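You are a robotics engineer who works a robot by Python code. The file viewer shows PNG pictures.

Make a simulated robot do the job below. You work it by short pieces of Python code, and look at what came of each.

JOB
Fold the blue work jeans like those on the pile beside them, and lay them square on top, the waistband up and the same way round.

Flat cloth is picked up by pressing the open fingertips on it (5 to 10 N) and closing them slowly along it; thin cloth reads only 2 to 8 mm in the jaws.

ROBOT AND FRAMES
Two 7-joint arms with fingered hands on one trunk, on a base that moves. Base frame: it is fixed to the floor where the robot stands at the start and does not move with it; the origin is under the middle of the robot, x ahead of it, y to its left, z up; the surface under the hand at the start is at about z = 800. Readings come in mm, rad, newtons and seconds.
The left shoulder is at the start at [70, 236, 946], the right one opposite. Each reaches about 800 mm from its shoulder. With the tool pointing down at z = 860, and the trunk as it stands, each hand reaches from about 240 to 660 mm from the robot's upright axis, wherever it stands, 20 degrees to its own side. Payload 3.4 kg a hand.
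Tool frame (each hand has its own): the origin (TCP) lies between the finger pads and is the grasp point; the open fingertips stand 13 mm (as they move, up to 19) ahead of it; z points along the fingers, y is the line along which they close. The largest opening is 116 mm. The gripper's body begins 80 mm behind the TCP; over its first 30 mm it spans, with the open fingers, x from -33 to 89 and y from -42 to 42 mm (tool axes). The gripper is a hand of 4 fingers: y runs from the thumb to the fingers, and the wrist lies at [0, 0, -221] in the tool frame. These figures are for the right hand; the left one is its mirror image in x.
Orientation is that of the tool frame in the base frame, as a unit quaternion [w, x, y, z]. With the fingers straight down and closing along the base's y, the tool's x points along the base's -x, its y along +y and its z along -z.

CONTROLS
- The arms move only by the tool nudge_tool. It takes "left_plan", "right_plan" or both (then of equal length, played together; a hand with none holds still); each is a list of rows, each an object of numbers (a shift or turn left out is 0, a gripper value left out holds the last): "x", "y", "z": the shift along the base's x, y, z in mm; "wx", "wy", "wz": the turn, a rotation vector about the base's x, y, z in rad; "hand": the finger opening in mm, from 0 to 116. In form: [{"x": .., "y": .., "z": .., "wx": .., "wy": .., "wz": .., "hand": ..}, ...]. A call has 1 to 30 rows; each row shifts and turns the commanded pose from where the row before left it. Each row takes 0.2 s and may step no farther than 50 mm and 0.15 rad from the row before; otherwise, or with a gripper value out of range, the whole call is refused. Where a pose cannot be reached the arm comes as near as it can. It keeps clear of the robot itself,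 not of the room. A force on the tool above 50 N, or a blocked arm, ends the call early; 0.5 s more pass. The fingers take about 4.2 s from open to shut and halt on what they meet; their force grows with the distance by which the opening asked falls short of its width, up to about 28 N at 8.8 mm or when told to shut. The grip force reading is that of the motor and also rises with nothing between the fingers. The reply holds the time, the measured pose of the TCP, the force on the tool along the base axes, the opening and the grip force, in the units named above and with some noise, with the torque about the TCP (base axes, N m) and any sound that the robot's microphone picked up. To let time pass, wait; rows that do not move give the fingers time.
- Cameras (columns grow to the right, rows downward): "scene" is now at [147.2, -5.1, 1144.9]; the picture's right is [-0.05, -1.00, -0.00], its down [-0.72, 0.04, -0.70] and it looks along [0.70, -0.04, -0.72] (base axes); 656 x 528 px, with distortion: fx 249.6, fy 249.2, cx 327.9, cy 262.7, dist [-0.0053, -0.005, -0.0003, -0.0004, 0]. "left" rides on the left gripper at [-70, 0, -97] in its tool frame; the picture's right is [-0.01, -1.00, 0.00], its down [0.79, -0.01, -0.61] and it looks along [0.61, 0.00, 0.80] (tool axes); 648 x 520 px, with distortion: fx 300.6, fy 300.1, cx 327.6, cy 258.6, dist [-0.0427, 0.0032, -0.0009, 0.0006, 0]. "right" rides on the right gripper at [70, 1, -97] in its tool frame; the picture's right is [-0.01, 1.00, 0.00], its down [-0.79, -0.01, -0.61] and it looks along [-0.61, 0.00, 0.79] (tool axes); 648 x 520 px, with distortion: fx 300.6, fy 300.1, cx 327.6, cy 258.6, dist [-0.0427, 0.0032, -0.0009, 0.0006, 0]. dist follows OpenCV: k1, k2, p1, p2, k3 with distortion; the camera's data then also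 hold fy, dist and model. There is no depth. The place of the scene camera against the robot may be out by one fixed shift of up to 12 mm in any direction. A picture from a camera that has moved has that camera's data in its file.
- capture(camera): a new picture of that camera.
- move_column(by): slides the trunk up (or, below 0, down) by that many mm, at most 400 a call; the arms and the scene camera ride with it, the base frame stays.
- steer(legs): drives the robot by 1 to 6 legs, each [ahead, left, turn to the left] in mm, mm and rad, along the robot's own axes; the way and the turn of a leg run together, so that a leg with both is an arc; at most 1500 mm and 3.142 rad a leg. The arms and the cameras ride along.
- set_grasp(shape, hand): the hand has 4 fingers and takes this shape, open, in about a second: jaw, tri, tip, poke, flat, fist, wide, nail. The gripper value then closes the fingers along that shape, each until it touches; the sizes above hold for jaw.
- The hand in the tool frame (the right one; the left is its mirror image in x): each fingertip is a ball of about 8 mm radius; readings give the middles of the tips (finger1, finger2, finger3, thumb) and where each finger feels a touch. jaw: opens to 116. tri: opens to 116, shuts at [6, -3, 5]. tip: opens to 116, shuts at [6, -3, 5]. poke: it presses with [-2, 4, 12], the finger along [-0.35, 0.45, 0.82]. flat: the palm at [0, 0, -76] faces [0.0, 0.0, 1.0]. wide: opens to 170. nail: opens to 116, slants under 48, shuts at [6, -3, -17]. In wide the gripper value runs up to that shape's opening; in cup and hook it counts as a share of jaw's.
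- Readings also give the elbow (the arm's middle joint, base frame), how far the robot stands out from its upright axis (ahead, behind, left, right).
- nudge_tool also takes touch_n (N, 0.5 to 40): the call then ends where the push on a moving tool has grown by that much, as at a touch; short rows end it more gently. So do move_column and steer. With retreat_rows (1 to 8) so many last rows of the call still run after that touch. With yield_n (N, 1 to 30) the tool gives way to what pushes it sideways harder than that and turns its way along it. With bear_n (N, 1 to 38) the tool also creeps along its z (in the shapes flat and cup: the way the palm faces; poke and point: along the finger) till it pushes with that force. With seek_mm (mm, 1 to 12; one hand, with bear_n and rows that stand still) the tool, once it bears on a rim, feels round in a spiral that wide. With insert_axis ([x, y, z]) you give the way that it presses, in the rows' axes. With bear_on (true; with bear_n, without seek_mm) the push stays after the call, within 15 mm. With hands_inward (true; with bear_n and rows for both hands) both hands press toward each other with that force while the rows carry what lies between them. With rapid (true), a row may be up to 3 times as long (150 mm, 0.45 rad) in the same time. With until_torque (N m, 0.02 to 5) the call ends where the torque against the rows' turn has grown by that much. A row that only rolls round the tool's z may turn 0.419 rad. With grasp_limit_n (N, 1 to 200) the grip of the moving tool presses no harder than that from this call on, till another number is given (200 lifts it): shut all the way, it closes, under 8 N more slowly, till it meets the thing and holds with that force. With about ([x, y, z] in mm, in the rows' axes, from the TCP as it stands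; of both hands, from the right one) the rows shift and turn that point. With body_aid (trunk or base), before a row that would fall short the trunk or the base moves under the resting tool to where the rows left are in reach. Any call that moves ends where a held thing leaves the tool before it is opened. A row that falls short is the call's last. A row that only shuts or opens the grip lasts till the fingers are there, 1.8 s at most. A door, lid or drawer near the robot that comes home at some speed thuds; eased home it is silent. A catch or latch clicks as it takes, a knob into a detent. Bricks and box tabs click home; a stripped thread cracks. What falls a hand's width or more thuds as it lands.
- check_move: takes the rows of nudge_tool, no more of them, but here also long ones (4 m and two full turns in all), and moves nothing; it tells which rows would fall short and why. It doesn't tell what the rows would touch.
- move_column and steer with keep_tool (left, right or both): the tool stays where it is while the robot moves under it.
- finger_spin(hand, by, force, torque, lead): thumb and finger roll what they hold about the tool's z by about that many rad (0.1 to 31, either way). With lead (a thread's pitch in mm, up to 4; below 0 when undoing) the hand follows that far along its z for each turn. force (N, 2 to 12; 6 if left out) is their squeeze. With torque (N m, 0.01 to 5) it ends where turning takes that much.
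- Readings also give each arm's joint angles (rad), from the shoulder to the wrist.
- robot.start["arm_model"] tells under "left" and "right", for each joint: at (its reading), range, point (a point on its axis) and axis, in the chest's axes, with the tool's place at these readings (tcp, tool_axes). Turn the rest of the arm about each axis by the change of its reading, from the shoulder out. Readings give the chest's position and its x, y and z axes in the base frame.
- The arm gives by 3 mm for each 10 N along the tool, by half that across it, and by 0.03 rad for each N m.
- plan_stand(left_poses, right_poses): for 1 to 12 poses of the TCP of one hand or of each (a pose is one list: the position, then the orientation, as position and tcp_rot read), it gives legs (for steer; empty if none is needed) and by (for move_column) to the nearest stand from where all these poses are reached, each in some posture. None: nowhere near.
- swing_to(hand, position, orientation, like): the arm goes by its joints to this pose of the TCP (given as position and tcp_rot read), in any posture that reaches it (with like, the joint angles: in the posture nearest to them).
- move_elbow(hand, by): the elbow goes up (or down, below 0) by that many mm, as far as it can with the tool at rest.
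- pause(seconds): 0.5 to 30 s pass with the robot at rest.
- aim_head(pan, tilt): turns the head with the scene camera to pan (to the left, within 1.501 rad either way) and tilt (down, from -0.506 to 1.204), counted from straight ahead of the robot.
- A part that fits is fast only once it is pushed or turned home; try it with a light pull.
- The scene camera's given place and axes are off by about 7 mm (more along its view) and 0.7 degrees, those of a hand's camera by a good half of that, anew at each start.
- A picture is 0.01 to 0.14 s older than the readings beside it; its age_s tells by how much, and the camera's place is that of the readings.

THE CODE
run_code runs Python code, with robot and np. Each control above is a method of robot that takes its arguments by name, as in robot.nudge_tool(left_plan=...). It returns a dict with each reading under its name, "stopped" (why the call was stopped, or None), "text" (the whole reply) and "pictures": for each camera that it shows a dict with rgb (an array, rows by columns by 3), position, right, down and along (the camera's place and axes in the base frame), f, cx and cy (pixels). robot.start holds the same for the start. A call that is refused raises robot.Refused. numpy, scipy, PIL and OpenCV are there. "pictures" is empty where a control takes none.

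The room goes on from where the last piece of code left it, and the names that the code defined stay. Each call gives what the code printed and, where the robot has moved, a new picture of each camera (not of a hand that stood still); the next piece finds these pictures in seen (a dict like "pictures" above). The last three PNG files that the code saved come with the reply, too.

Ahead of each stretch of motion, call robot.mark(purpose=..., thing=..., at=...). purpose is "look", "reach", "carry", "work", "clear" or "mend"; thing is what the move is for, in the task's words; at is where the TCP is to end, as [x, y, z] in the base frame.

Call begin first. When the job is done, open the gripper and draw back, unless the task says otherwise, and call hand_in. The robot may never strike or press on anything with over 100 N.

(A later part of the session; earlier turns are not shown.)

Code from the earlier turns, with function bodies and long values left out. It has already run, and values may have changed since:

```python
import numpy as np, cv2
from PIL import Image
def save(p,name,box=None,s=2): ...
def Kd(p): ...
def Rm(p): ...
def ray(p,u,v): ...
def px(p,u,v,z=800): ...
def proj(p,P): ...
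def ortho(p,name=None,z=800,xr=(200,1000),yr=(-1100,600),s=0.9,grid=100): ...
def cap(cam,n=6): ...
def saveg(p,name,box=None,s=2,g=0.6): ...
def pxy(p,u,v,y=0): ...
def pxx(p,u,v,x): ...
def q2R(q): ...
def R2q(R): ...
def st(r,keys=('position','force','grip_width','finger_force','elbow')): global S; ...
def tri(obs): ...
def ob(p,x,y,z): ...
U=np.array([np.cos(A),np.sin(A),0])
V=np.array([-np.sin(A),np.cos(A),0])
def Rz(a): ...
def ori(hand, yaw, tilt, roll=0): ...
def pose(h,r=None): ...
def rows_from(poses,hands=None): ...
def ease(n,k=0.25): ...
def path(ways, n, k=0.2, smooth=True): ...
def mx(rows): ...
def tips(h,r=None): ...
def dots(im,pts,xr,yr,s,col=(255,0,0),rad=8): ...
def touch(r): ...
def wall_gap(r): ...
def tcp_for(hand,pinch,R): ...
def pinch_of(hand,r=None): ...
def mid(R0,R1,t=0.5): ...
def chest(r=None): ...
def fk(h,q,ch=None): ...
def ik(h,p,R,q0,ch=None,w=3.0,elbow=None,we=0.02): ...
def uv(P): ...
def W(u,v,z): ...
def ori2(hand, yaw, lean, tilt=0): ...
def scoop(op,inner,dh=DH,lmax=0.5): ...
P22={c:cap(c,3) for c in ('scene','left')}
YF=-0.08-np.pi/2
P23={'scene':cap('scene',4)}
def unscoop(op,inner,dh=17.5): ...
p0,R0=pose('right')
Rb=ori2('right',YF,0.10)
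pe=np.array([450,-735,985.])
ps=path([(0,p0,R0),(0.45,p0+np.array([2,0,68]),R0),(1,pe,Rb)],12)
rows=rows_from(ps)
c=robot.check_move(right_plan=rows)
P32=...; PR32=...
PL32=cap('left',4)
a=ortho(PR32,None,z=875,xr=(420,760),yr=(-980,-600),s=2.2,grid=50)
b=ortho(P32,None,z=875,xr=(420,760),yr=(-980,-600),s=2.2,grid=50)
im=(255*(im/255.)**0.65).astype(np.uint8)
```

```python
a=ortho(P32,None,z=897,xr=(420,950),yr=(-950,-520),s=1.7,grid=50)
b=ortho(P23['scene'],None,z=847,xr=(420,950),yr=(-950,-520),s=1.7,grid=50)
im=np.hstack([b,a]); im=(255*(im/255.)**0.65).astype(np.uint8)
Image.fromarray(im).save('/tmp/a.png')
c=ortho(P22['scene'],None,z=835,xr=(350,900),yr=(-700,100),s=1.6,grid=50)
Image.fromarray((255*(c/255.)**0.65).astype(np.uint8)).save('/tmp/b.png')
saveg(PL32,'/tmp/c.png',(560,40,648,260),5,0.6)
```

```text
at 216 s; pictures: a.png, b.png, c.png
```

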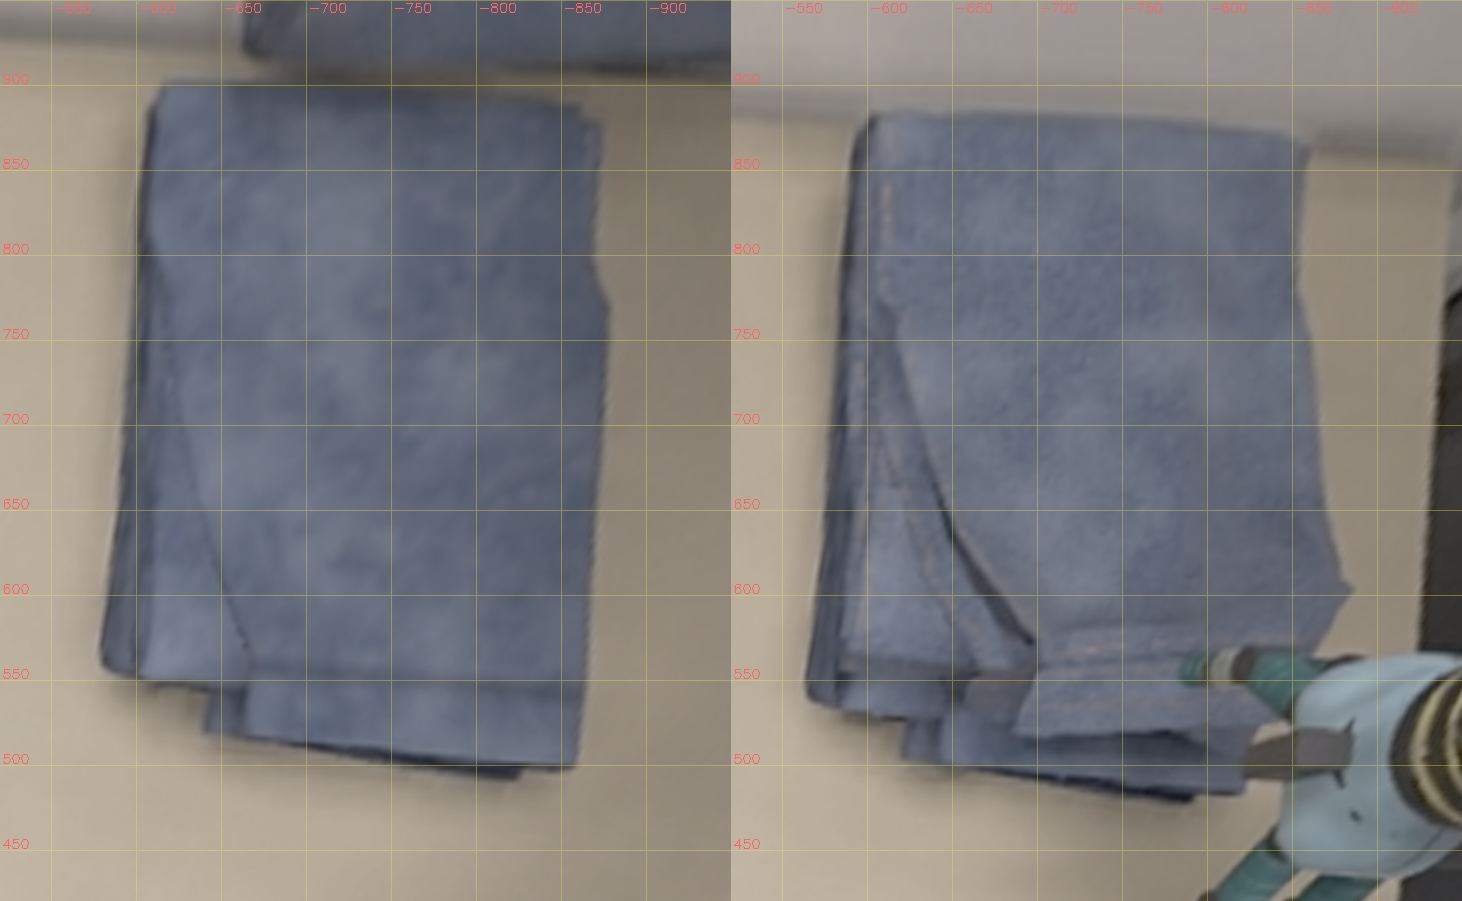

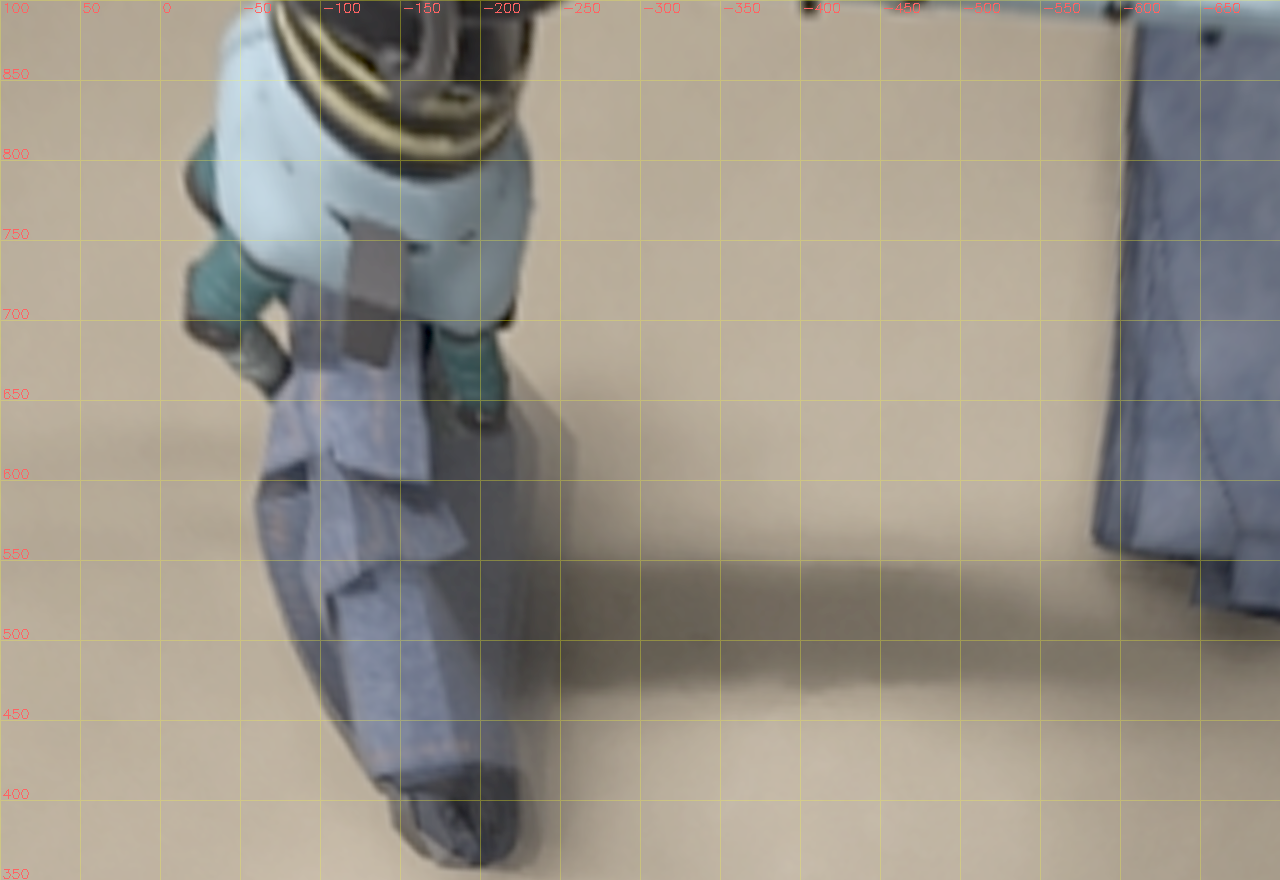

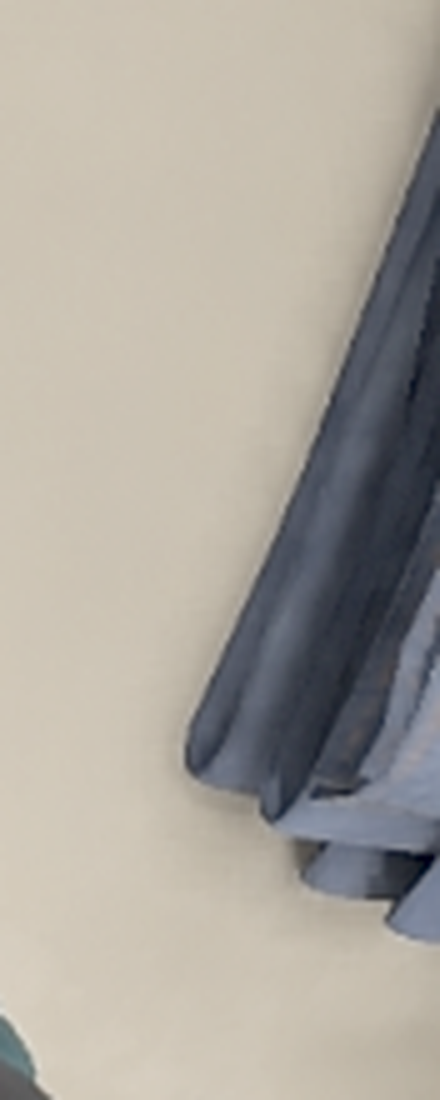

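```python
p0,R0=pose('right')
Rs=ori2('right',YF+0.04,0.05)
inner=W(634,-758,935)
pe=inner-Rs.apply([0,-66,5])
print(pe)
ps=path([(0,p0,R0),(0.55,0.45*p0+0.55*pe+np.array([0,0,12]),mid(R0,Rs)),(1,pe,Rs)],8)
rows=rows_from(ps); print(mx(rows))
c=robot.check_move(right_plan=rows); print(c['text'][:400])
if 'every row' in c['text']:
    robot.mark(purpose='mend',thing='waistband of the blue work jeans',at=[float(x) for x in pe-np.array([0,0,48])])
    r=robot.nudge_tool(right_plan=rows); st(r)
    P33=cap('scene',4); PR33=cap('right',4)
    saveg(PR33,'/tmp/c.png',None,1.8,0.7)
    saveg(P33,'/tmp/a.png',(340,170,560,360),4.5,0.7)
    print([(round(t@U),round(t@V),round(t[2])) for t in tips('right')])
```

```text
[ 517.31134729 -794.93428533  936.69512613]
(np.float64(18.2), np.float64(0.011))
every row is in reach
right fingertips at the last pose, as now bent (base frame): [[450.0, -811.0, 929.0], [452.0, -773.0, 929.0], [584.0, -779.0, 935.0], [582.0, -816.0, 934.0]]
t 217.8 stopped None base [182.3, -371.7, -0.043] chest [184.1, -371.1, 1345.1]
  left position=[621.0, -60.1, 1259.4] force=[0.8, -0.4, 0.5] grip_width=115.8 finger_force=0.1 elbow=[326.0, 121.0, 1413.0] q [-0.415, 1.808, 0.764, 2.107, -1.386, 1.553, -0.836]
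  right position=[516.6, -795.0, 936.4] force=[-0.2, -0.2, 0.8] grip_width=115.4 finger_force=0.0 elbow=[263.0, -883.0, 1324.0] q [1.093, 1.532, -1.702, 1.955, -1.874, 0.972, 0.518]
  > right joints allow a turn about the tool's z of: [2.443, -3.491]
[(501, -781, 929), (500, -742, 929), (632, -739, 936), (634, -776, 935)]
at 218 s; pictures: scene, right, c.png, a.png
```

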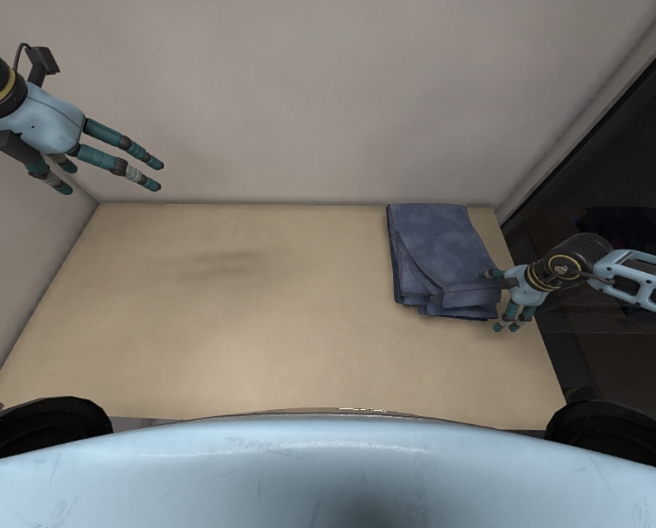

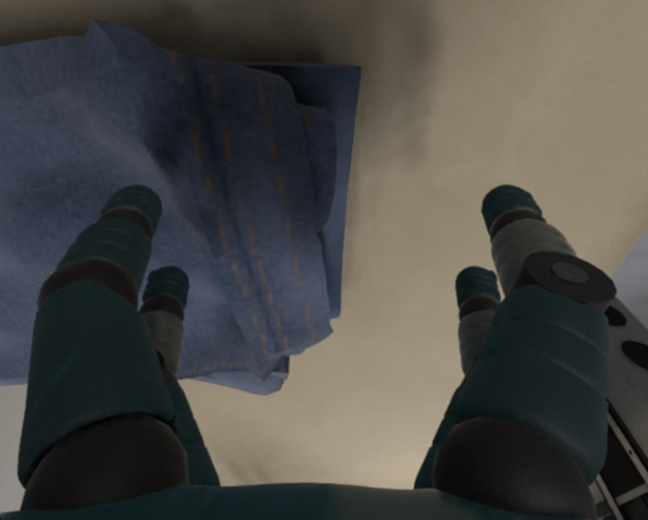

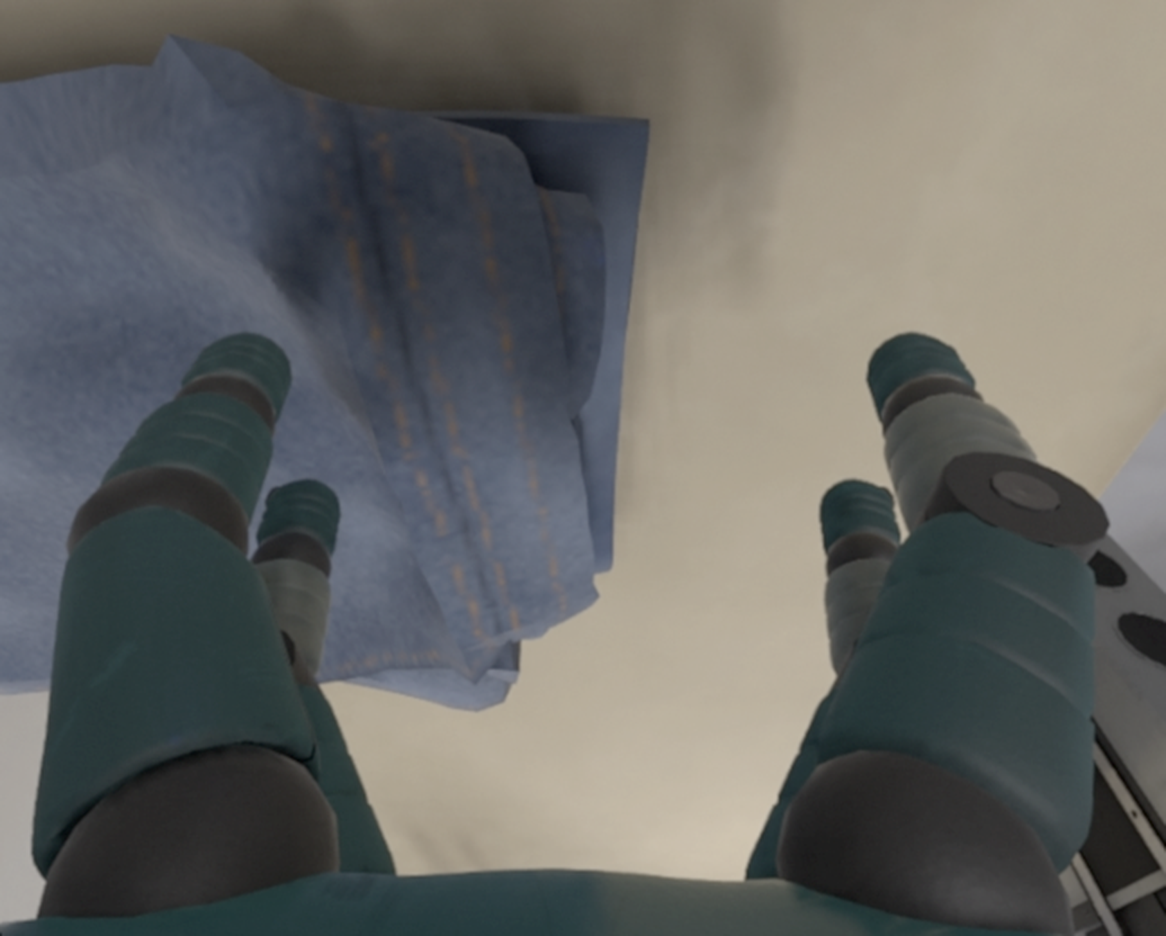

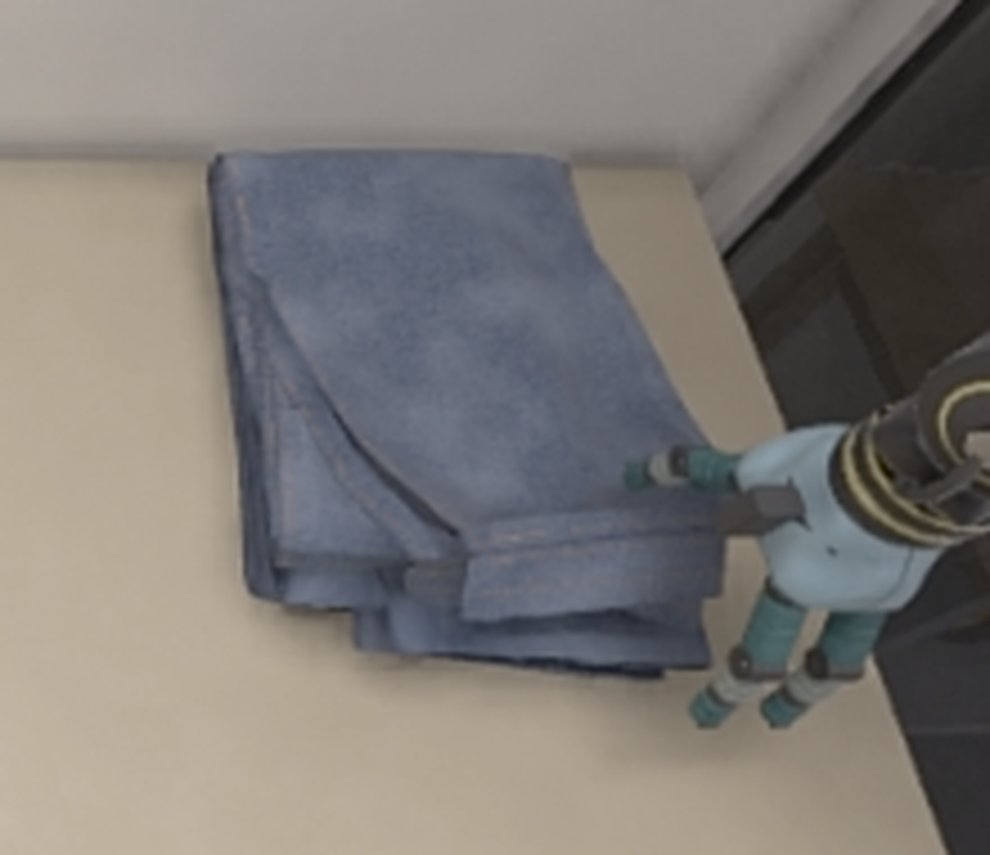

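```python
def T(a,ua,b,ub):
    P,e=tri([(np.array(a['position'],float),ray(a,*ua)),(np.array(b['position'],float),ray(b,*ub))]); return [round(P@U),round(P@V),round(P[2])],e
sc=lambda x,y:(340+x/4.5,170+y/4.5); rc=lambda x,y:(x/1.8,y/1.8)
print('buckle',T(PR33,rc(172,36),P32,sc(740,472)))
print('wb right',T(PR33,rc(520,143),P33,sc(722,595)))
print('wb left',T(PR33,rc(598,597),P33,sc(463,618)), T(PR33,rc(598,597),PR32,rc(456,428)))
print('pile wb right',T(PR33,rc(649,120),P33,sc(710,665)))
print('pile wb left',T(PR33,rc(612,570),PR32,rc(499,420)))
# plane sweep
from scipy.ndimage import gaussian_filter
zs=np.arange(840,925,2.); cs=[]
def hp(im):
    g=im.astype(float).mean(2); g=gaussian_filter(g,1.2)-gaussian_filter(g,8); return g
for z in zs:
    a=hp(ortho(PR32,None,z=z,xr=(480,720),yr=(-880,-650),s=1.5,grid=0)); b=hp(ortho(PR33,None,z=z,xr=(480,720),yr=(-880,-650),s=1.5,grid=0))
    cs.append(gaussian_filter(a*b,12)/np.sqrt(gaussian_filter(a*a,12)*gaussian_filter(b*b,12)+1e-6))
cs=np.array(cs); zb=zs[cs.argmax(0)]; cb=cs.max(0)
print('x\\y',*[f'{y:8d}' for y in range(-680,-861,-30)])
for x in range(680,500,-20):
    print(x,*[f"{zb[int((720-x)*1.5),int((-650-y)*1.5)]:.0f}/{cb[int((720-x)*1.5),int((-650-y)*1.5)]:.2f}" for y in range(-680,-861,-30)])
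o=ortho(PR33,None,z=892,xr=(460,740),yr=(-920,-620),s=3,grid=50)
Image.fromarray((255*(o/255.)**0.6).astype(np.uint8)).save('/tmp/a.png')
```

```text
buckle ([652, -835, 911], [1.3, 1.3])
wb right ([585, -814, 889], [3.0, 3.0])
wb left ([564, -654, 892], [1.1, 1.1]) ([567, -645, 887], [2.6, 2.6])
pile wb right ([553, -818, 853], [3.4, 3.4])
pile wb left ([560, -625, 853], [0.6, 0.6])
x\y     -680     -710     -740     -770     -800     -830     -860
680 866/0.56 840/0.13 916/0.25 896/0.34 890/0.17 862/0.26 844/0.34
660 866/0.10 840/0.27 924/0.25 924/0.31 840/0.32 856/0.22 854/0.14
640 898/0.09 906/0.18 924/0.07 860/0.35 846/0.63 892/0.20 862/0.01
620 906/0.26 912/0.08 840/0.15 840/0.12 862/0.50 904/0.35 924/-0.01
600 842/0.36 840/0.18 898/0.28 922/0.24 900/0.24 916/0.25 842/0.06
580 852/0.34 902/0.36 912/0.38 914/0.44 908/0.32 898/0.15 870/0.08
560 912/0.30 916/0.64 912/0.75 912/0.89 910/0.85 884/0.33 884/0.03
540 878/0.14 918/0.31 898/0.70 892/0.42 848/0.28 840/0.40 840/0.04
520 840/0.22 892/0.35 898/0.67 890/0.48 870/0.34 848/0.32 844/0.07
at 218 s; pictures: a.png
```

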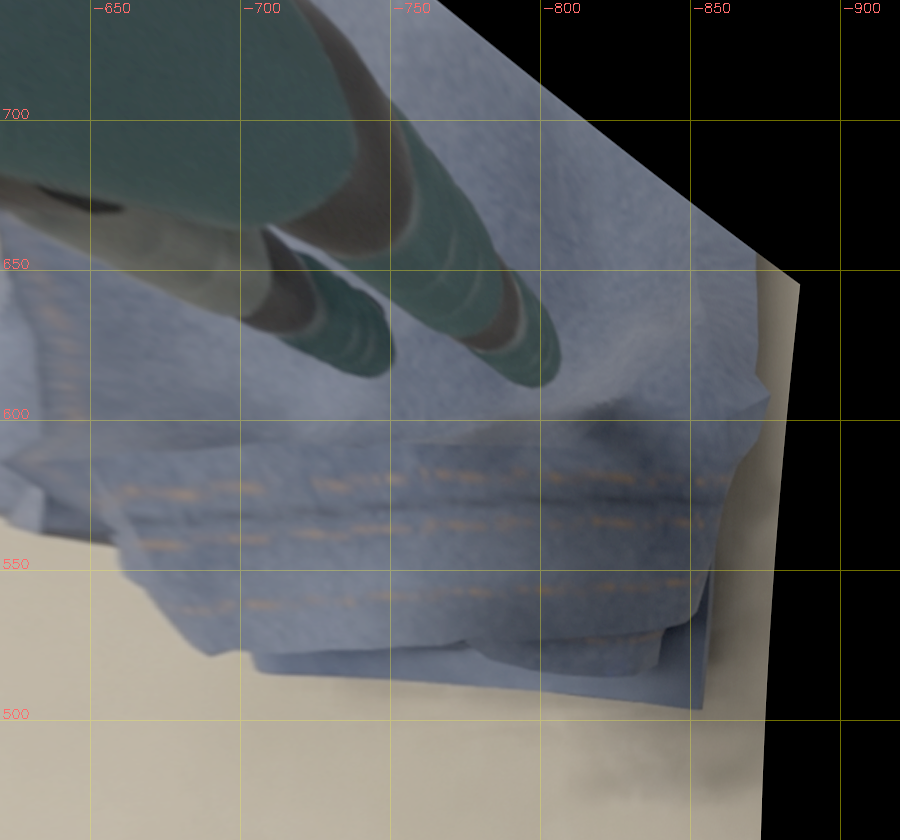

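```python
d=W(-6,0,0)
rows=[dict(x=float(d[0]/3),y=float(d[1]/3),z=-5.) for _ in range(3)]+[dict(z=-5.) for _ in range(8)]
print(robot.check_move(right_plan=rows)['text'][:200])
r=robot.nudge_tool(right_plan=rows,touch_n=3); st(r)
print([(round(t@U),round(t@V),round(t[2])) for t in tips('right')])
PR34=cap('right',4); saveg(PR34,'/tmp/c.png',None,1.6,0.65)
```

```text
every row is in reach
right fingertips at the last pose, as now bent (base frame): [[444.0, -811.0, 874.0], [446.0, -773.0, 874.0], [578.0, -778.0, 880.0], [576.0, -815.0, 879.0]]
t 220.7 stopped None base [182.3, -371.7, -0.043] chest [184.0, -370.9, 1345.2]
  left position=[621.0, -59.8, 1259.3] force=[0.7, -0.3, 0.2] grip_width=115.8 finger_force=0.1 elbow=[326.0, 121.0, 1413.0] q [-0.415, 1.808, 0.763, 2.107, -1.386, 1.553, -0.836]
  right position=[510.4, -794.5, 882.1] force=[-0.5, 0.0, 1.9] grip_width=114.8 finger_force=0.0 elbow=[283.0, -878.0, 1305.0] q [0.995, 1.429, -1.754, 1.838, -1.944, 0.831, 0.564]
  > right joints allow a turn about the tool's z of: [2.443, -3.491]
[(495, -781, 875), (494, -742, 875), (628, -739, 881), (628, -776, 882)]
at 221 s; pictures: scene, right, c.png
```

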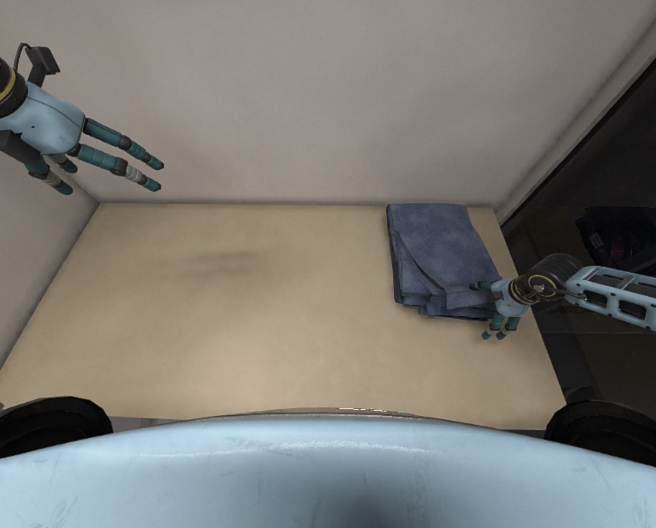

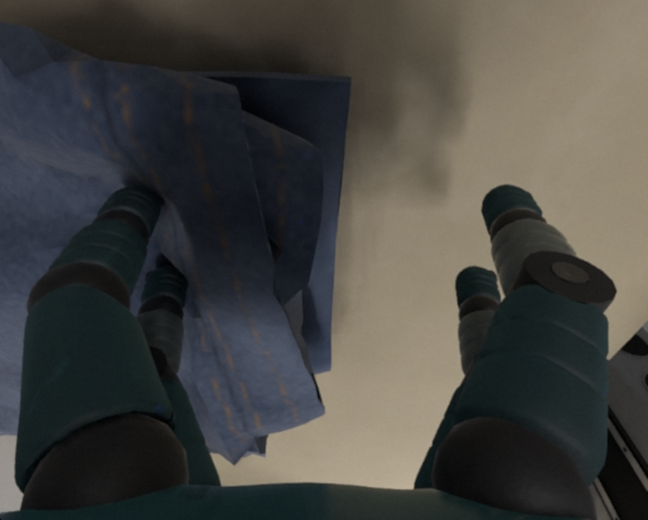

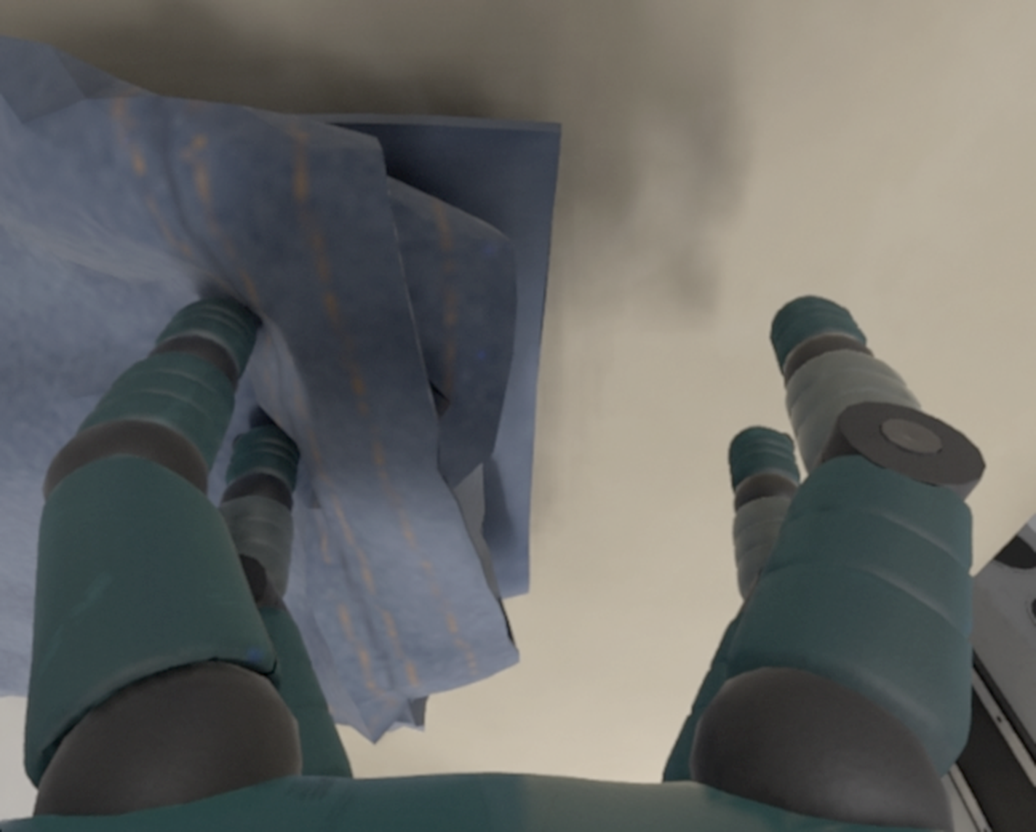

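```python
p0,R0=pose('right')
inner0=p0+R0.apply([0,-66,5])
n=8; s=ease(n,0.2); ps=[]
for t in s:
    R=Rz(-0.13*t)*R0
    inn=inner0+W(-22,20,0)*t+np.array([0,0,-2.0*min(1,3*t)])
    ps.append((inn-R.apply([0,-66,5]),R))
rows=rows_from(ps); print(mx(rows))
c=robot.check_move(right_plan=rows); print(c['text'][:200])
robot.mark(purpose='mend',thing='waistband of the blue work jeans',at=[float(x) for x in ps[-1][0]])
r=robot.nudge_tool(right_plan=rows); st(r)
print([(round(t@U),round(t@V),round(t[2])) for t in tips('right')])
PR35=cap('right',4); saveg(PR35,'/tmp/c.png',None,1.6,0.65)
P35=cap('scene',4); saveg(P35,'/tmp/a.png',(340,170,560,360),4.5,0.7)
```

```text
(np.float64(5.6), np.float64(0.02))
every row is in reach
right fingertips at the last pose, as now bent (base frame): [[423.0, -772.0, 872.0], [429.0, -735.0, 872.0], [560.0, -758.0, 877.0], [553.0, -794.0, 878.0]]
t 222.7 stopped None base [182.3, -371.7, -0.043] chest [184.4, -371.0, 1347.1]
  left position=[621.3, -59.9, 1259.2] force=[0.9, -0.2, 0.6] grip_width=115.8 finger_force=0.0 elbow=[326.0, 121.0, 1414.0] q [-0.419, 1.806, 0.761, 2.11, -1.389, 1.552, -0.834]
  right position=[492.0, -765.3, 880.5] force=[2.4, -2.4, 3.7] grip_width=115.4 finger_force=0.1 elbow=[283.0, -878.0, 1306.0] q [1.021, 1.428, -1.829, 1.946, -2.075, 0.838, 0.864]
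  > right joints allow a turn about the tool's z of: [2.094, -3.84]
[(473, -744, 873), (477, -706, 873), (610, -720, 879), (605, -757, 880)]
at 223 s; pictures: scene, right, c.png, a.png
```

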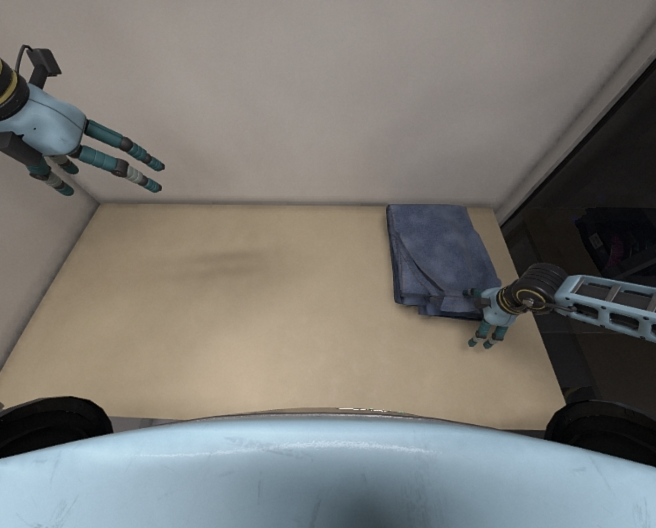

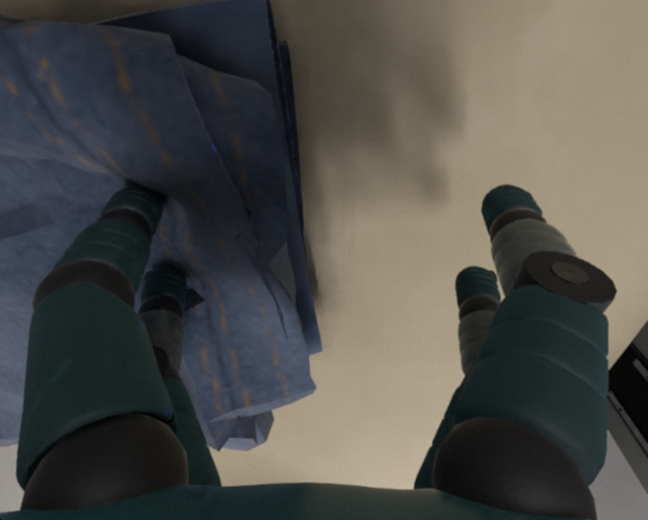

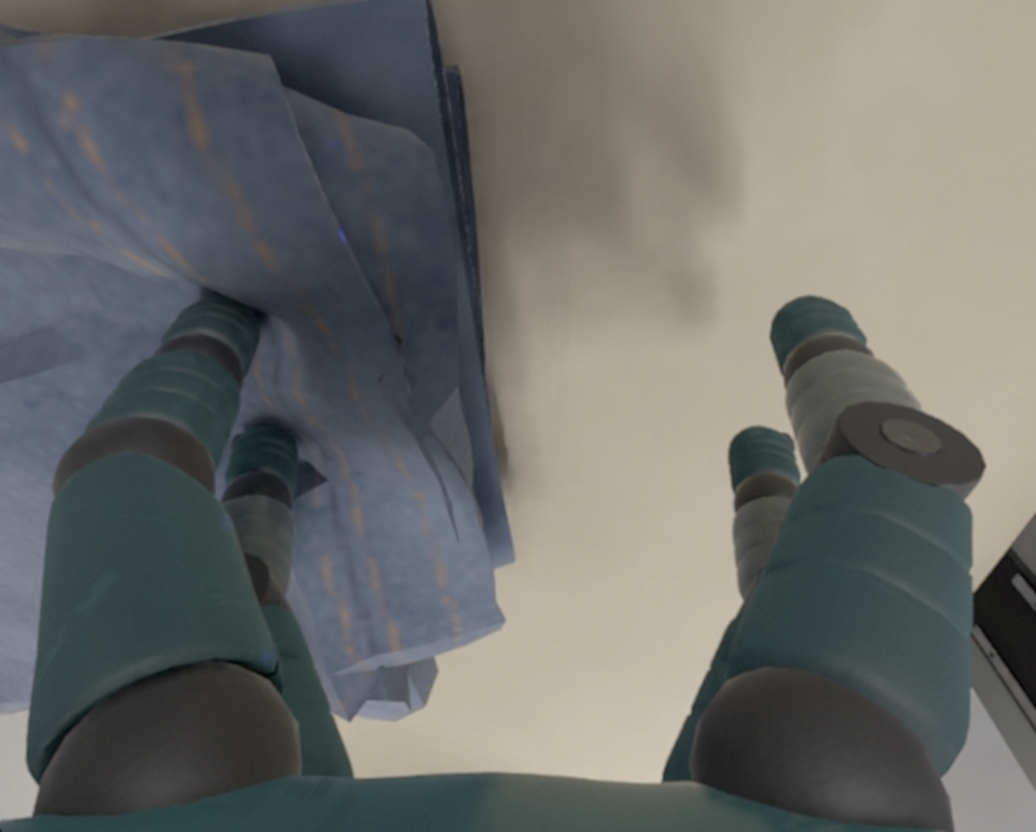

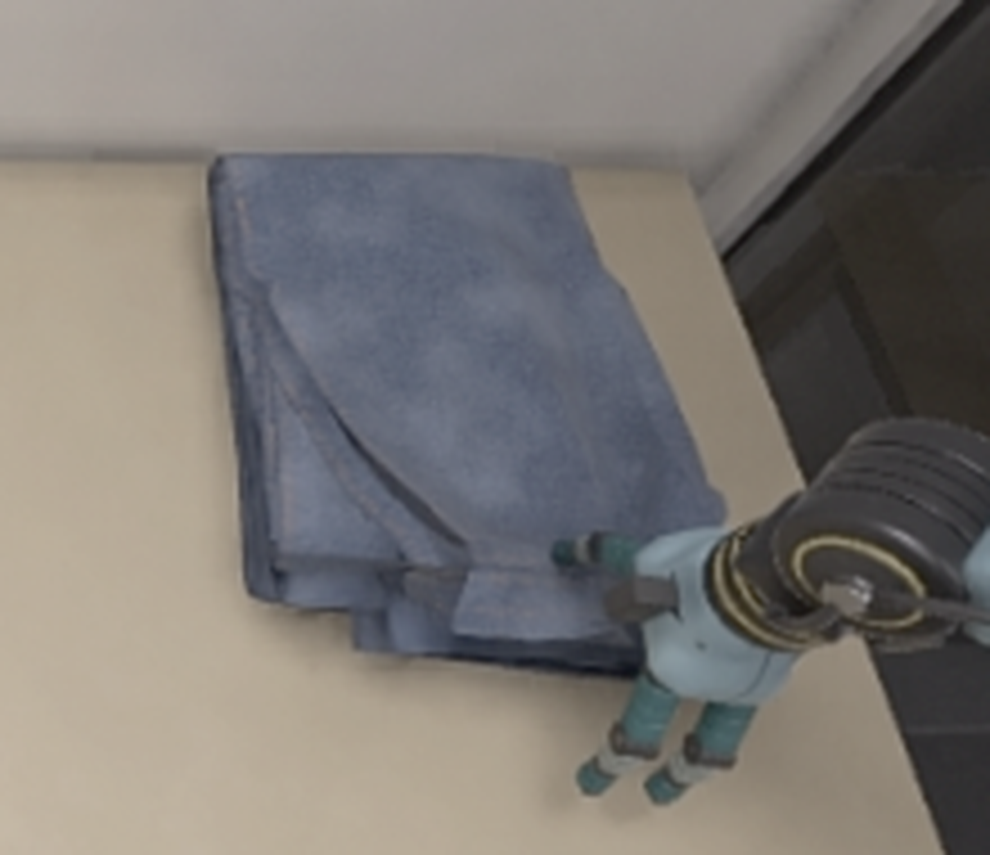

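```python
p0,R0=pose('right')
best=None
for pe,ln in [((400,-790,985),-0.1),((405,-780,975),-0.05),((410,-775,965),0.0),((420,-770,960),0.0)]:
    pe=np.array(pe,float); Rb=ori2('right',YF,ln)
    ps=path([(0,p0,R0),(0.45,p0+np.array([0,0,60]),R0),(1,pe,Rb)],11)
    rows=rows_from(ps); c=robot.check_move(right_plan=rows); print(pe,mx(rows),c['text'][:160].replace('\n',' | '))
    if best is None and 'every row' in c['text']: best=(pe,rows)
```

```text
[ 400. -790.  985.] (np.float64(28.2), np.float64(0.038)) every row is in reach | right fingertips at the last pose, as now bent (base frame): [[332.0, -804.0, 986.0], [335.0, -766.0, 987.0], [466.0, -776.0, 971.0], [463
[ 405. -780.  975.] (np.float64(25.6), np.float64(0.029)) every row is in reach | right fingertips at the last pose, as now bent (base frame): [[337.0, -794.0, 973.0], [340.0, -756.0, 973.0], [472.0, -766.0, 965.0], [468
[ 410. -775.  965.] (np.float64(23.7), np.float64(0.023)) every row is in reach | right fingertips at the last pose, as now bent (base frame): [[342.0, -789.0, 960.0], [345.0, -751.0, 960.0], [477.0, -761.0, 958.0], [473
[ 420. -770.  960.] (np.float64(20.6), np.float64(0.023)) every row is in reach | right fingertips at the last pose, as now bent (base frame): [[352.0, -784.0, 955.0], [355.0, -746.0, 955.0], [487.0, -756.0, 953.0], [483
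at 223 s; pictures: scene
```

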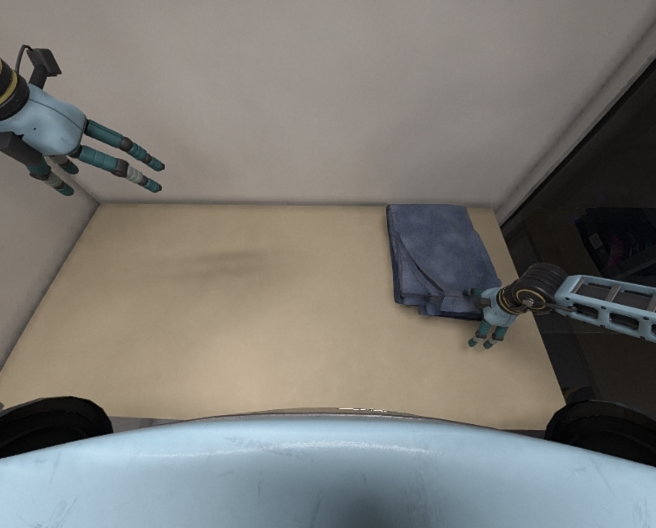

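```python
pe,rows=best
robot.mark(purpose='clear',thing='blue work jeans',at=[float(x) for x in pe])
r=robot.nudge_tool(right_plan=rows); st(r)
P36=cap('scene',8); PR36=cap('right',4)
saveg(P36,'/tmp/a.png',(360,185,540,345),6,0.7)
a=ortho(P36,None,z=890,xr=(420,950),yr=(-950,-520),s=1.7,grid=50)
b=ortho(P23['scene'],None,z=855,xr=(420,950),yr=(-950,-520),s=1.7,grid=50)
im=np.hstack([b,a]); im=(255*(im/255.)**0.65).astype(np.uint8)
Image.fromarray(im).save('/tmp/b.png')
saveg(PR36,'/tmp/c.png',None,1.6,0.65)
```

```text
t 225.7 stopped None base [182.3, -371.7, -0.043] chest [183.7, -371.0, 1346.4]
  left position=[621.3, -60.0, 1259.2] force=[0.4, 0.0, 0.5] grip_width=115.8 finger_force=0.2 elbow=[326.0, 121.0, 1415.0] q [-0.419, 1.81, 0.761, 2.107, -1.388, 1.55, -0.836]
  right position=[398.9, -790.0, 983.9] force=[0.3, -0.2, 0.1] grip_width=115.3 finger_force=0.1 elbow=[176.0, -876.0, 1367.0] q [1.126, 1.883, -1.744, 2.286, -1.824, 1.127, 0.48]
  > right joints allow a turn about the tool's z of: [2.443, -3.491]
at 226 s; pictures: scene, right, a.png, b.png, c.png
```

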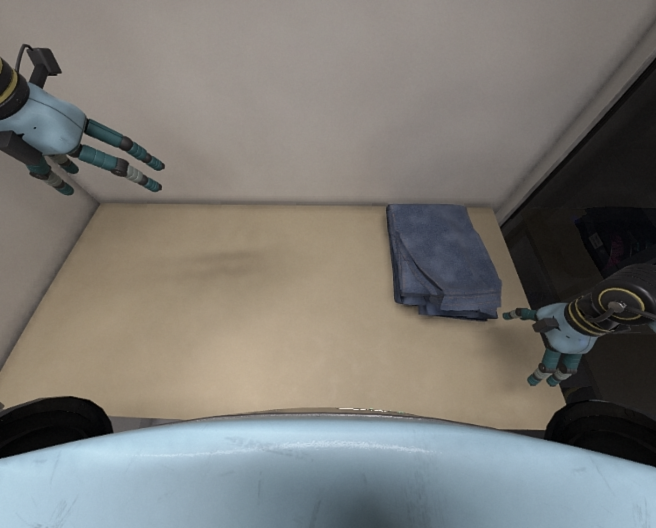

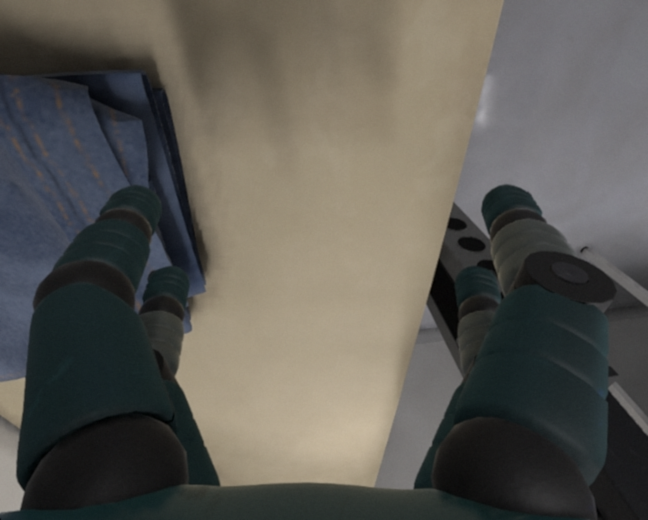

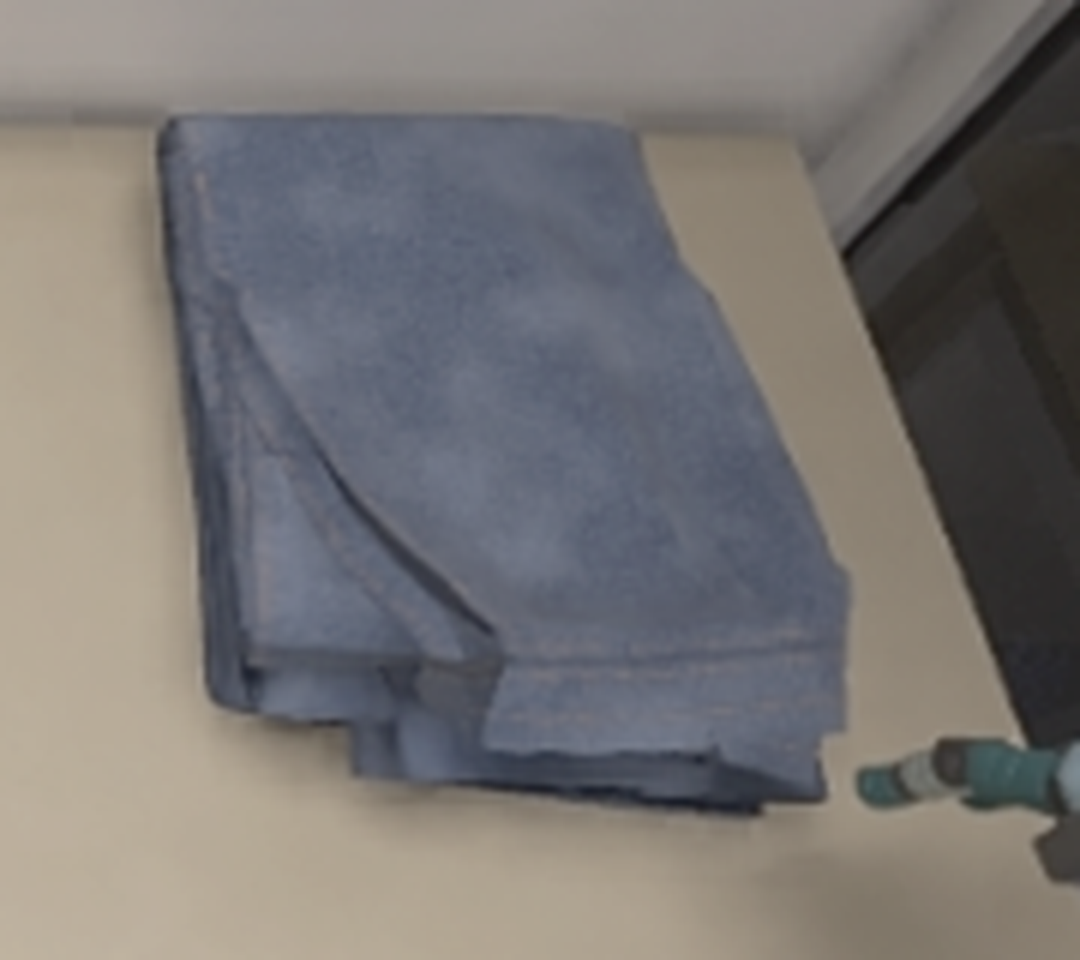

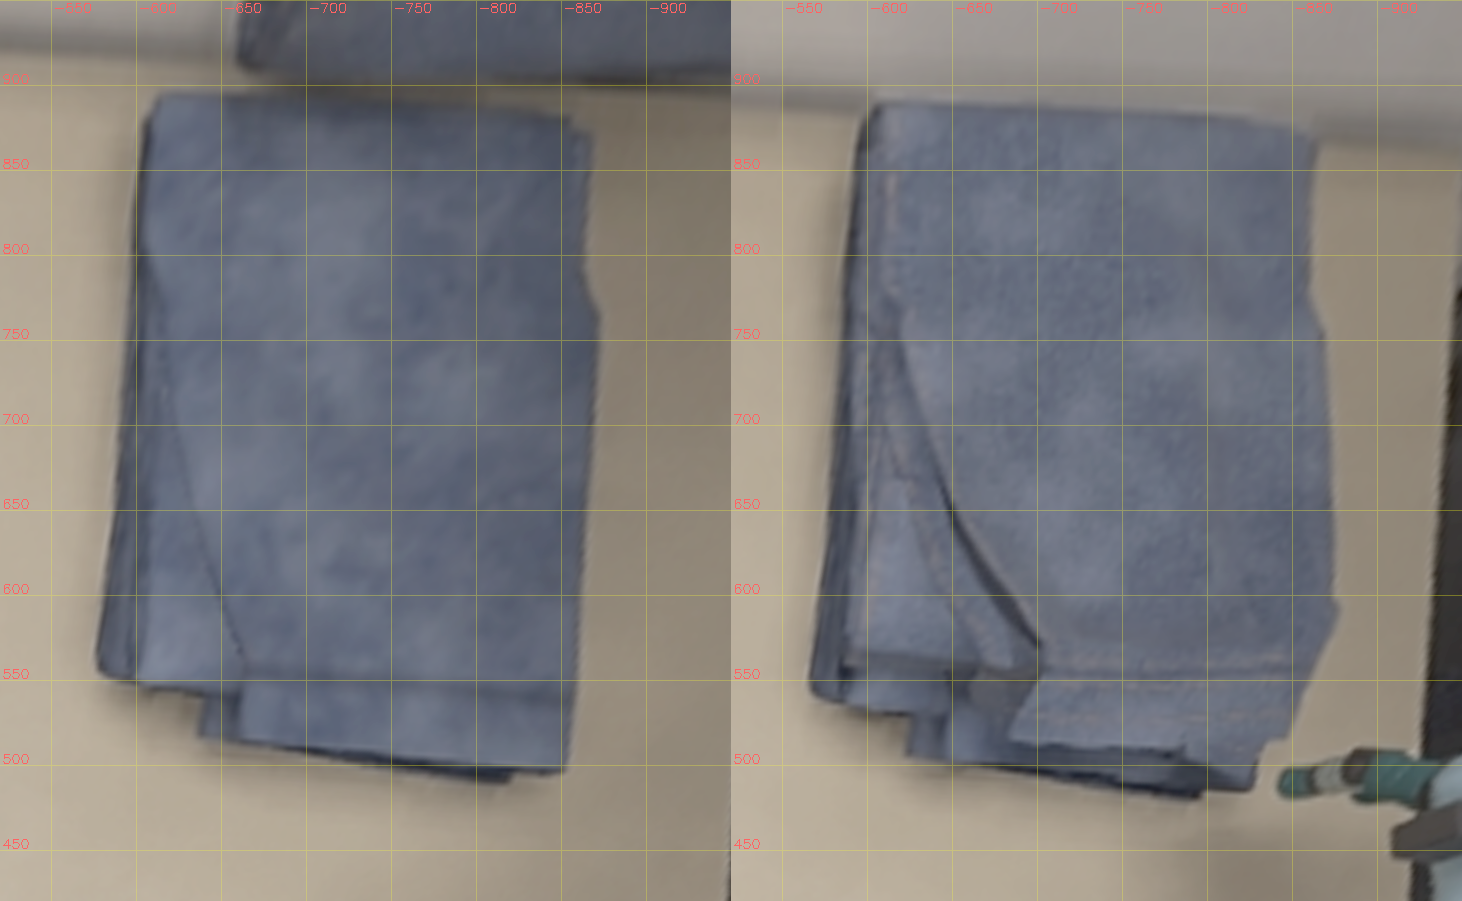

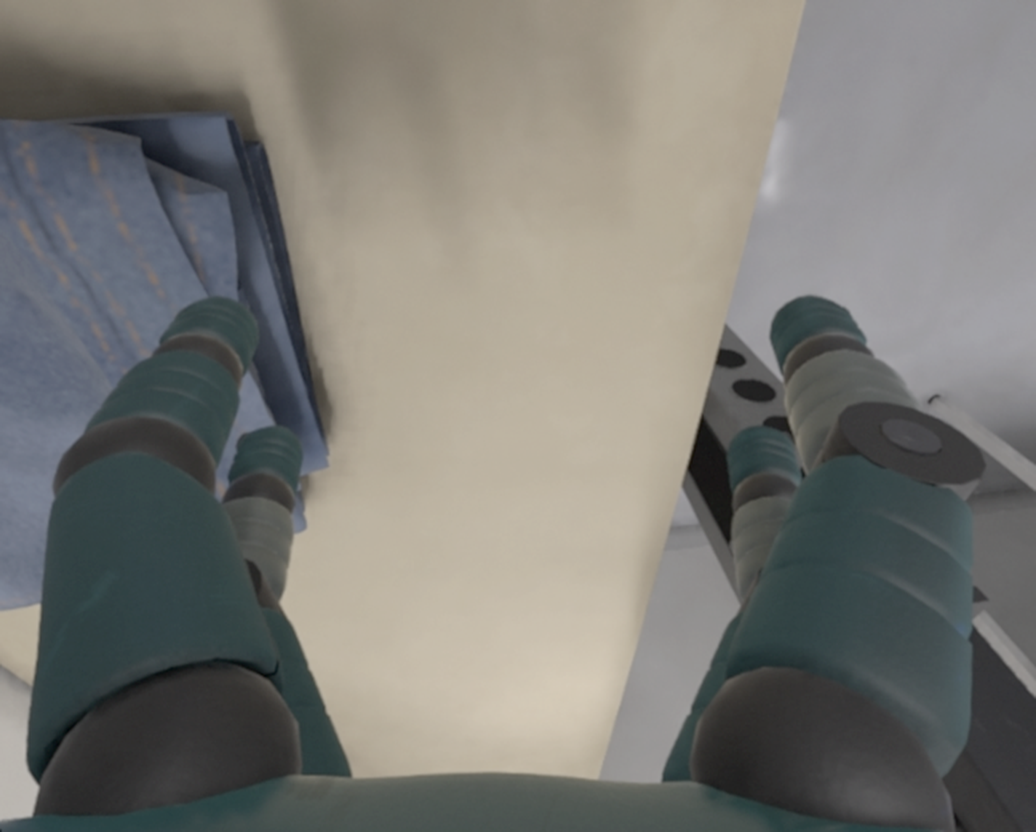

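```python
sc=lambda x,y:(360+x/6,185+y/6); rc=lambda x,y:(x/1.6,y/1.6)
print('wb right',T(PR36,rc(141,138),P36,sc(846,730)))
print('lower wb right',T(PR36,rc(228,192),P36,sc(815,790)))
print('pile wb right',T(PR36,rc(233,118),P36,sc(828,799)))
zs=np.arange(840,930,2.); cs=[]
def hp2(im,s0):
    g=im.astype(float); g=g[...,0]-g[...,2]; return gaussian_filter(g,s0)-gaussian_filter(g,12)
for z in zs:
    a=hp2(ortho(PR36,None,z=z,xr=(480,720),yr=(-880,-650),s=1.5,grid=0),3); b=hp2(ortho(P36,None,z=z,xr=(480,720),yr=(-880,-650),s=1.5,grid=0),1)
    sl=(slice(int((720-580)*1.5),int((720-522)*1.5)),slice(int(125*1.5),int(185*1.5)))
    a=a[sl];b=b[sl]; cs.append((a*b).sum()/np.sqrt((a*a).sum()*(b*b).sum()))
print([(int(z),round(c,2)) for z,c in zip(zs,cs)][::2])
ims=[]
for z in (885,900):
    ims.append(np.hstack([ortho(PR36,None,z=z,xr=(470,640),yr=(-900,-640),s=2.6,grid=50),ortho(P36,None,z=z,xr=(470,640),yr=(-900,-640),s=2.6,grid=50)]))
Image.fromarray((255*(np.vstack(ims)/255.)**0.6).astype(np.uint8)).save('/tmp/a.png')
# has the pile moved? difference of the scene pictures along its visible lower edges
d=np.hstack([ortho(P23['scene'],None,z=815,xr=(470,960),yr=(-720,-560),s=1.8,grid=50),ortho(P36,None,z=815,xr=(470,960),yr=(-720,-560),s=1.8,grid=50)])
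Image.fromarray((255*(d/255.)**0.6).astype(np.uint8)).save('/tmp/b.png')
```

```text
wb right ([569, -814, 888], [0.2, 0.2])
lower wb right ([545, -794, 885], [2.5, 2.5])
pile wb right ([547, -816, 860], [0.6, 0.6])
[(840, np.float64(0.37)), (844, np.float64(0.45)), (848, np.float64(0.5)), (852, np.float64(0.5)), (856, np.float64(0.39)), (860, np.float64(0.14)), (864, np.float64(-0.12)), (868, np.float64(-0.28)), (872, np.float64(-0.34)), (876, np.float64(-0.31)), (880, np.float64(-0.26)), (884, np.float64(-0.27)), (888, np.float64(-0.29)), (892, np.float64(-0.24)), (896, np.float64(-0.04)), (900, np.float64(0.28)), (904, np.float64(0.52)), (908, np.float64(0.38)), (912, np.float64(0.07)), (916, np.float64(-0.13)), (920, np.float64(-0.18)), (924, np.float64(-0.08)), (928, np.float64(0.01))]
at 226 s; pictures: a.png, b.png
```

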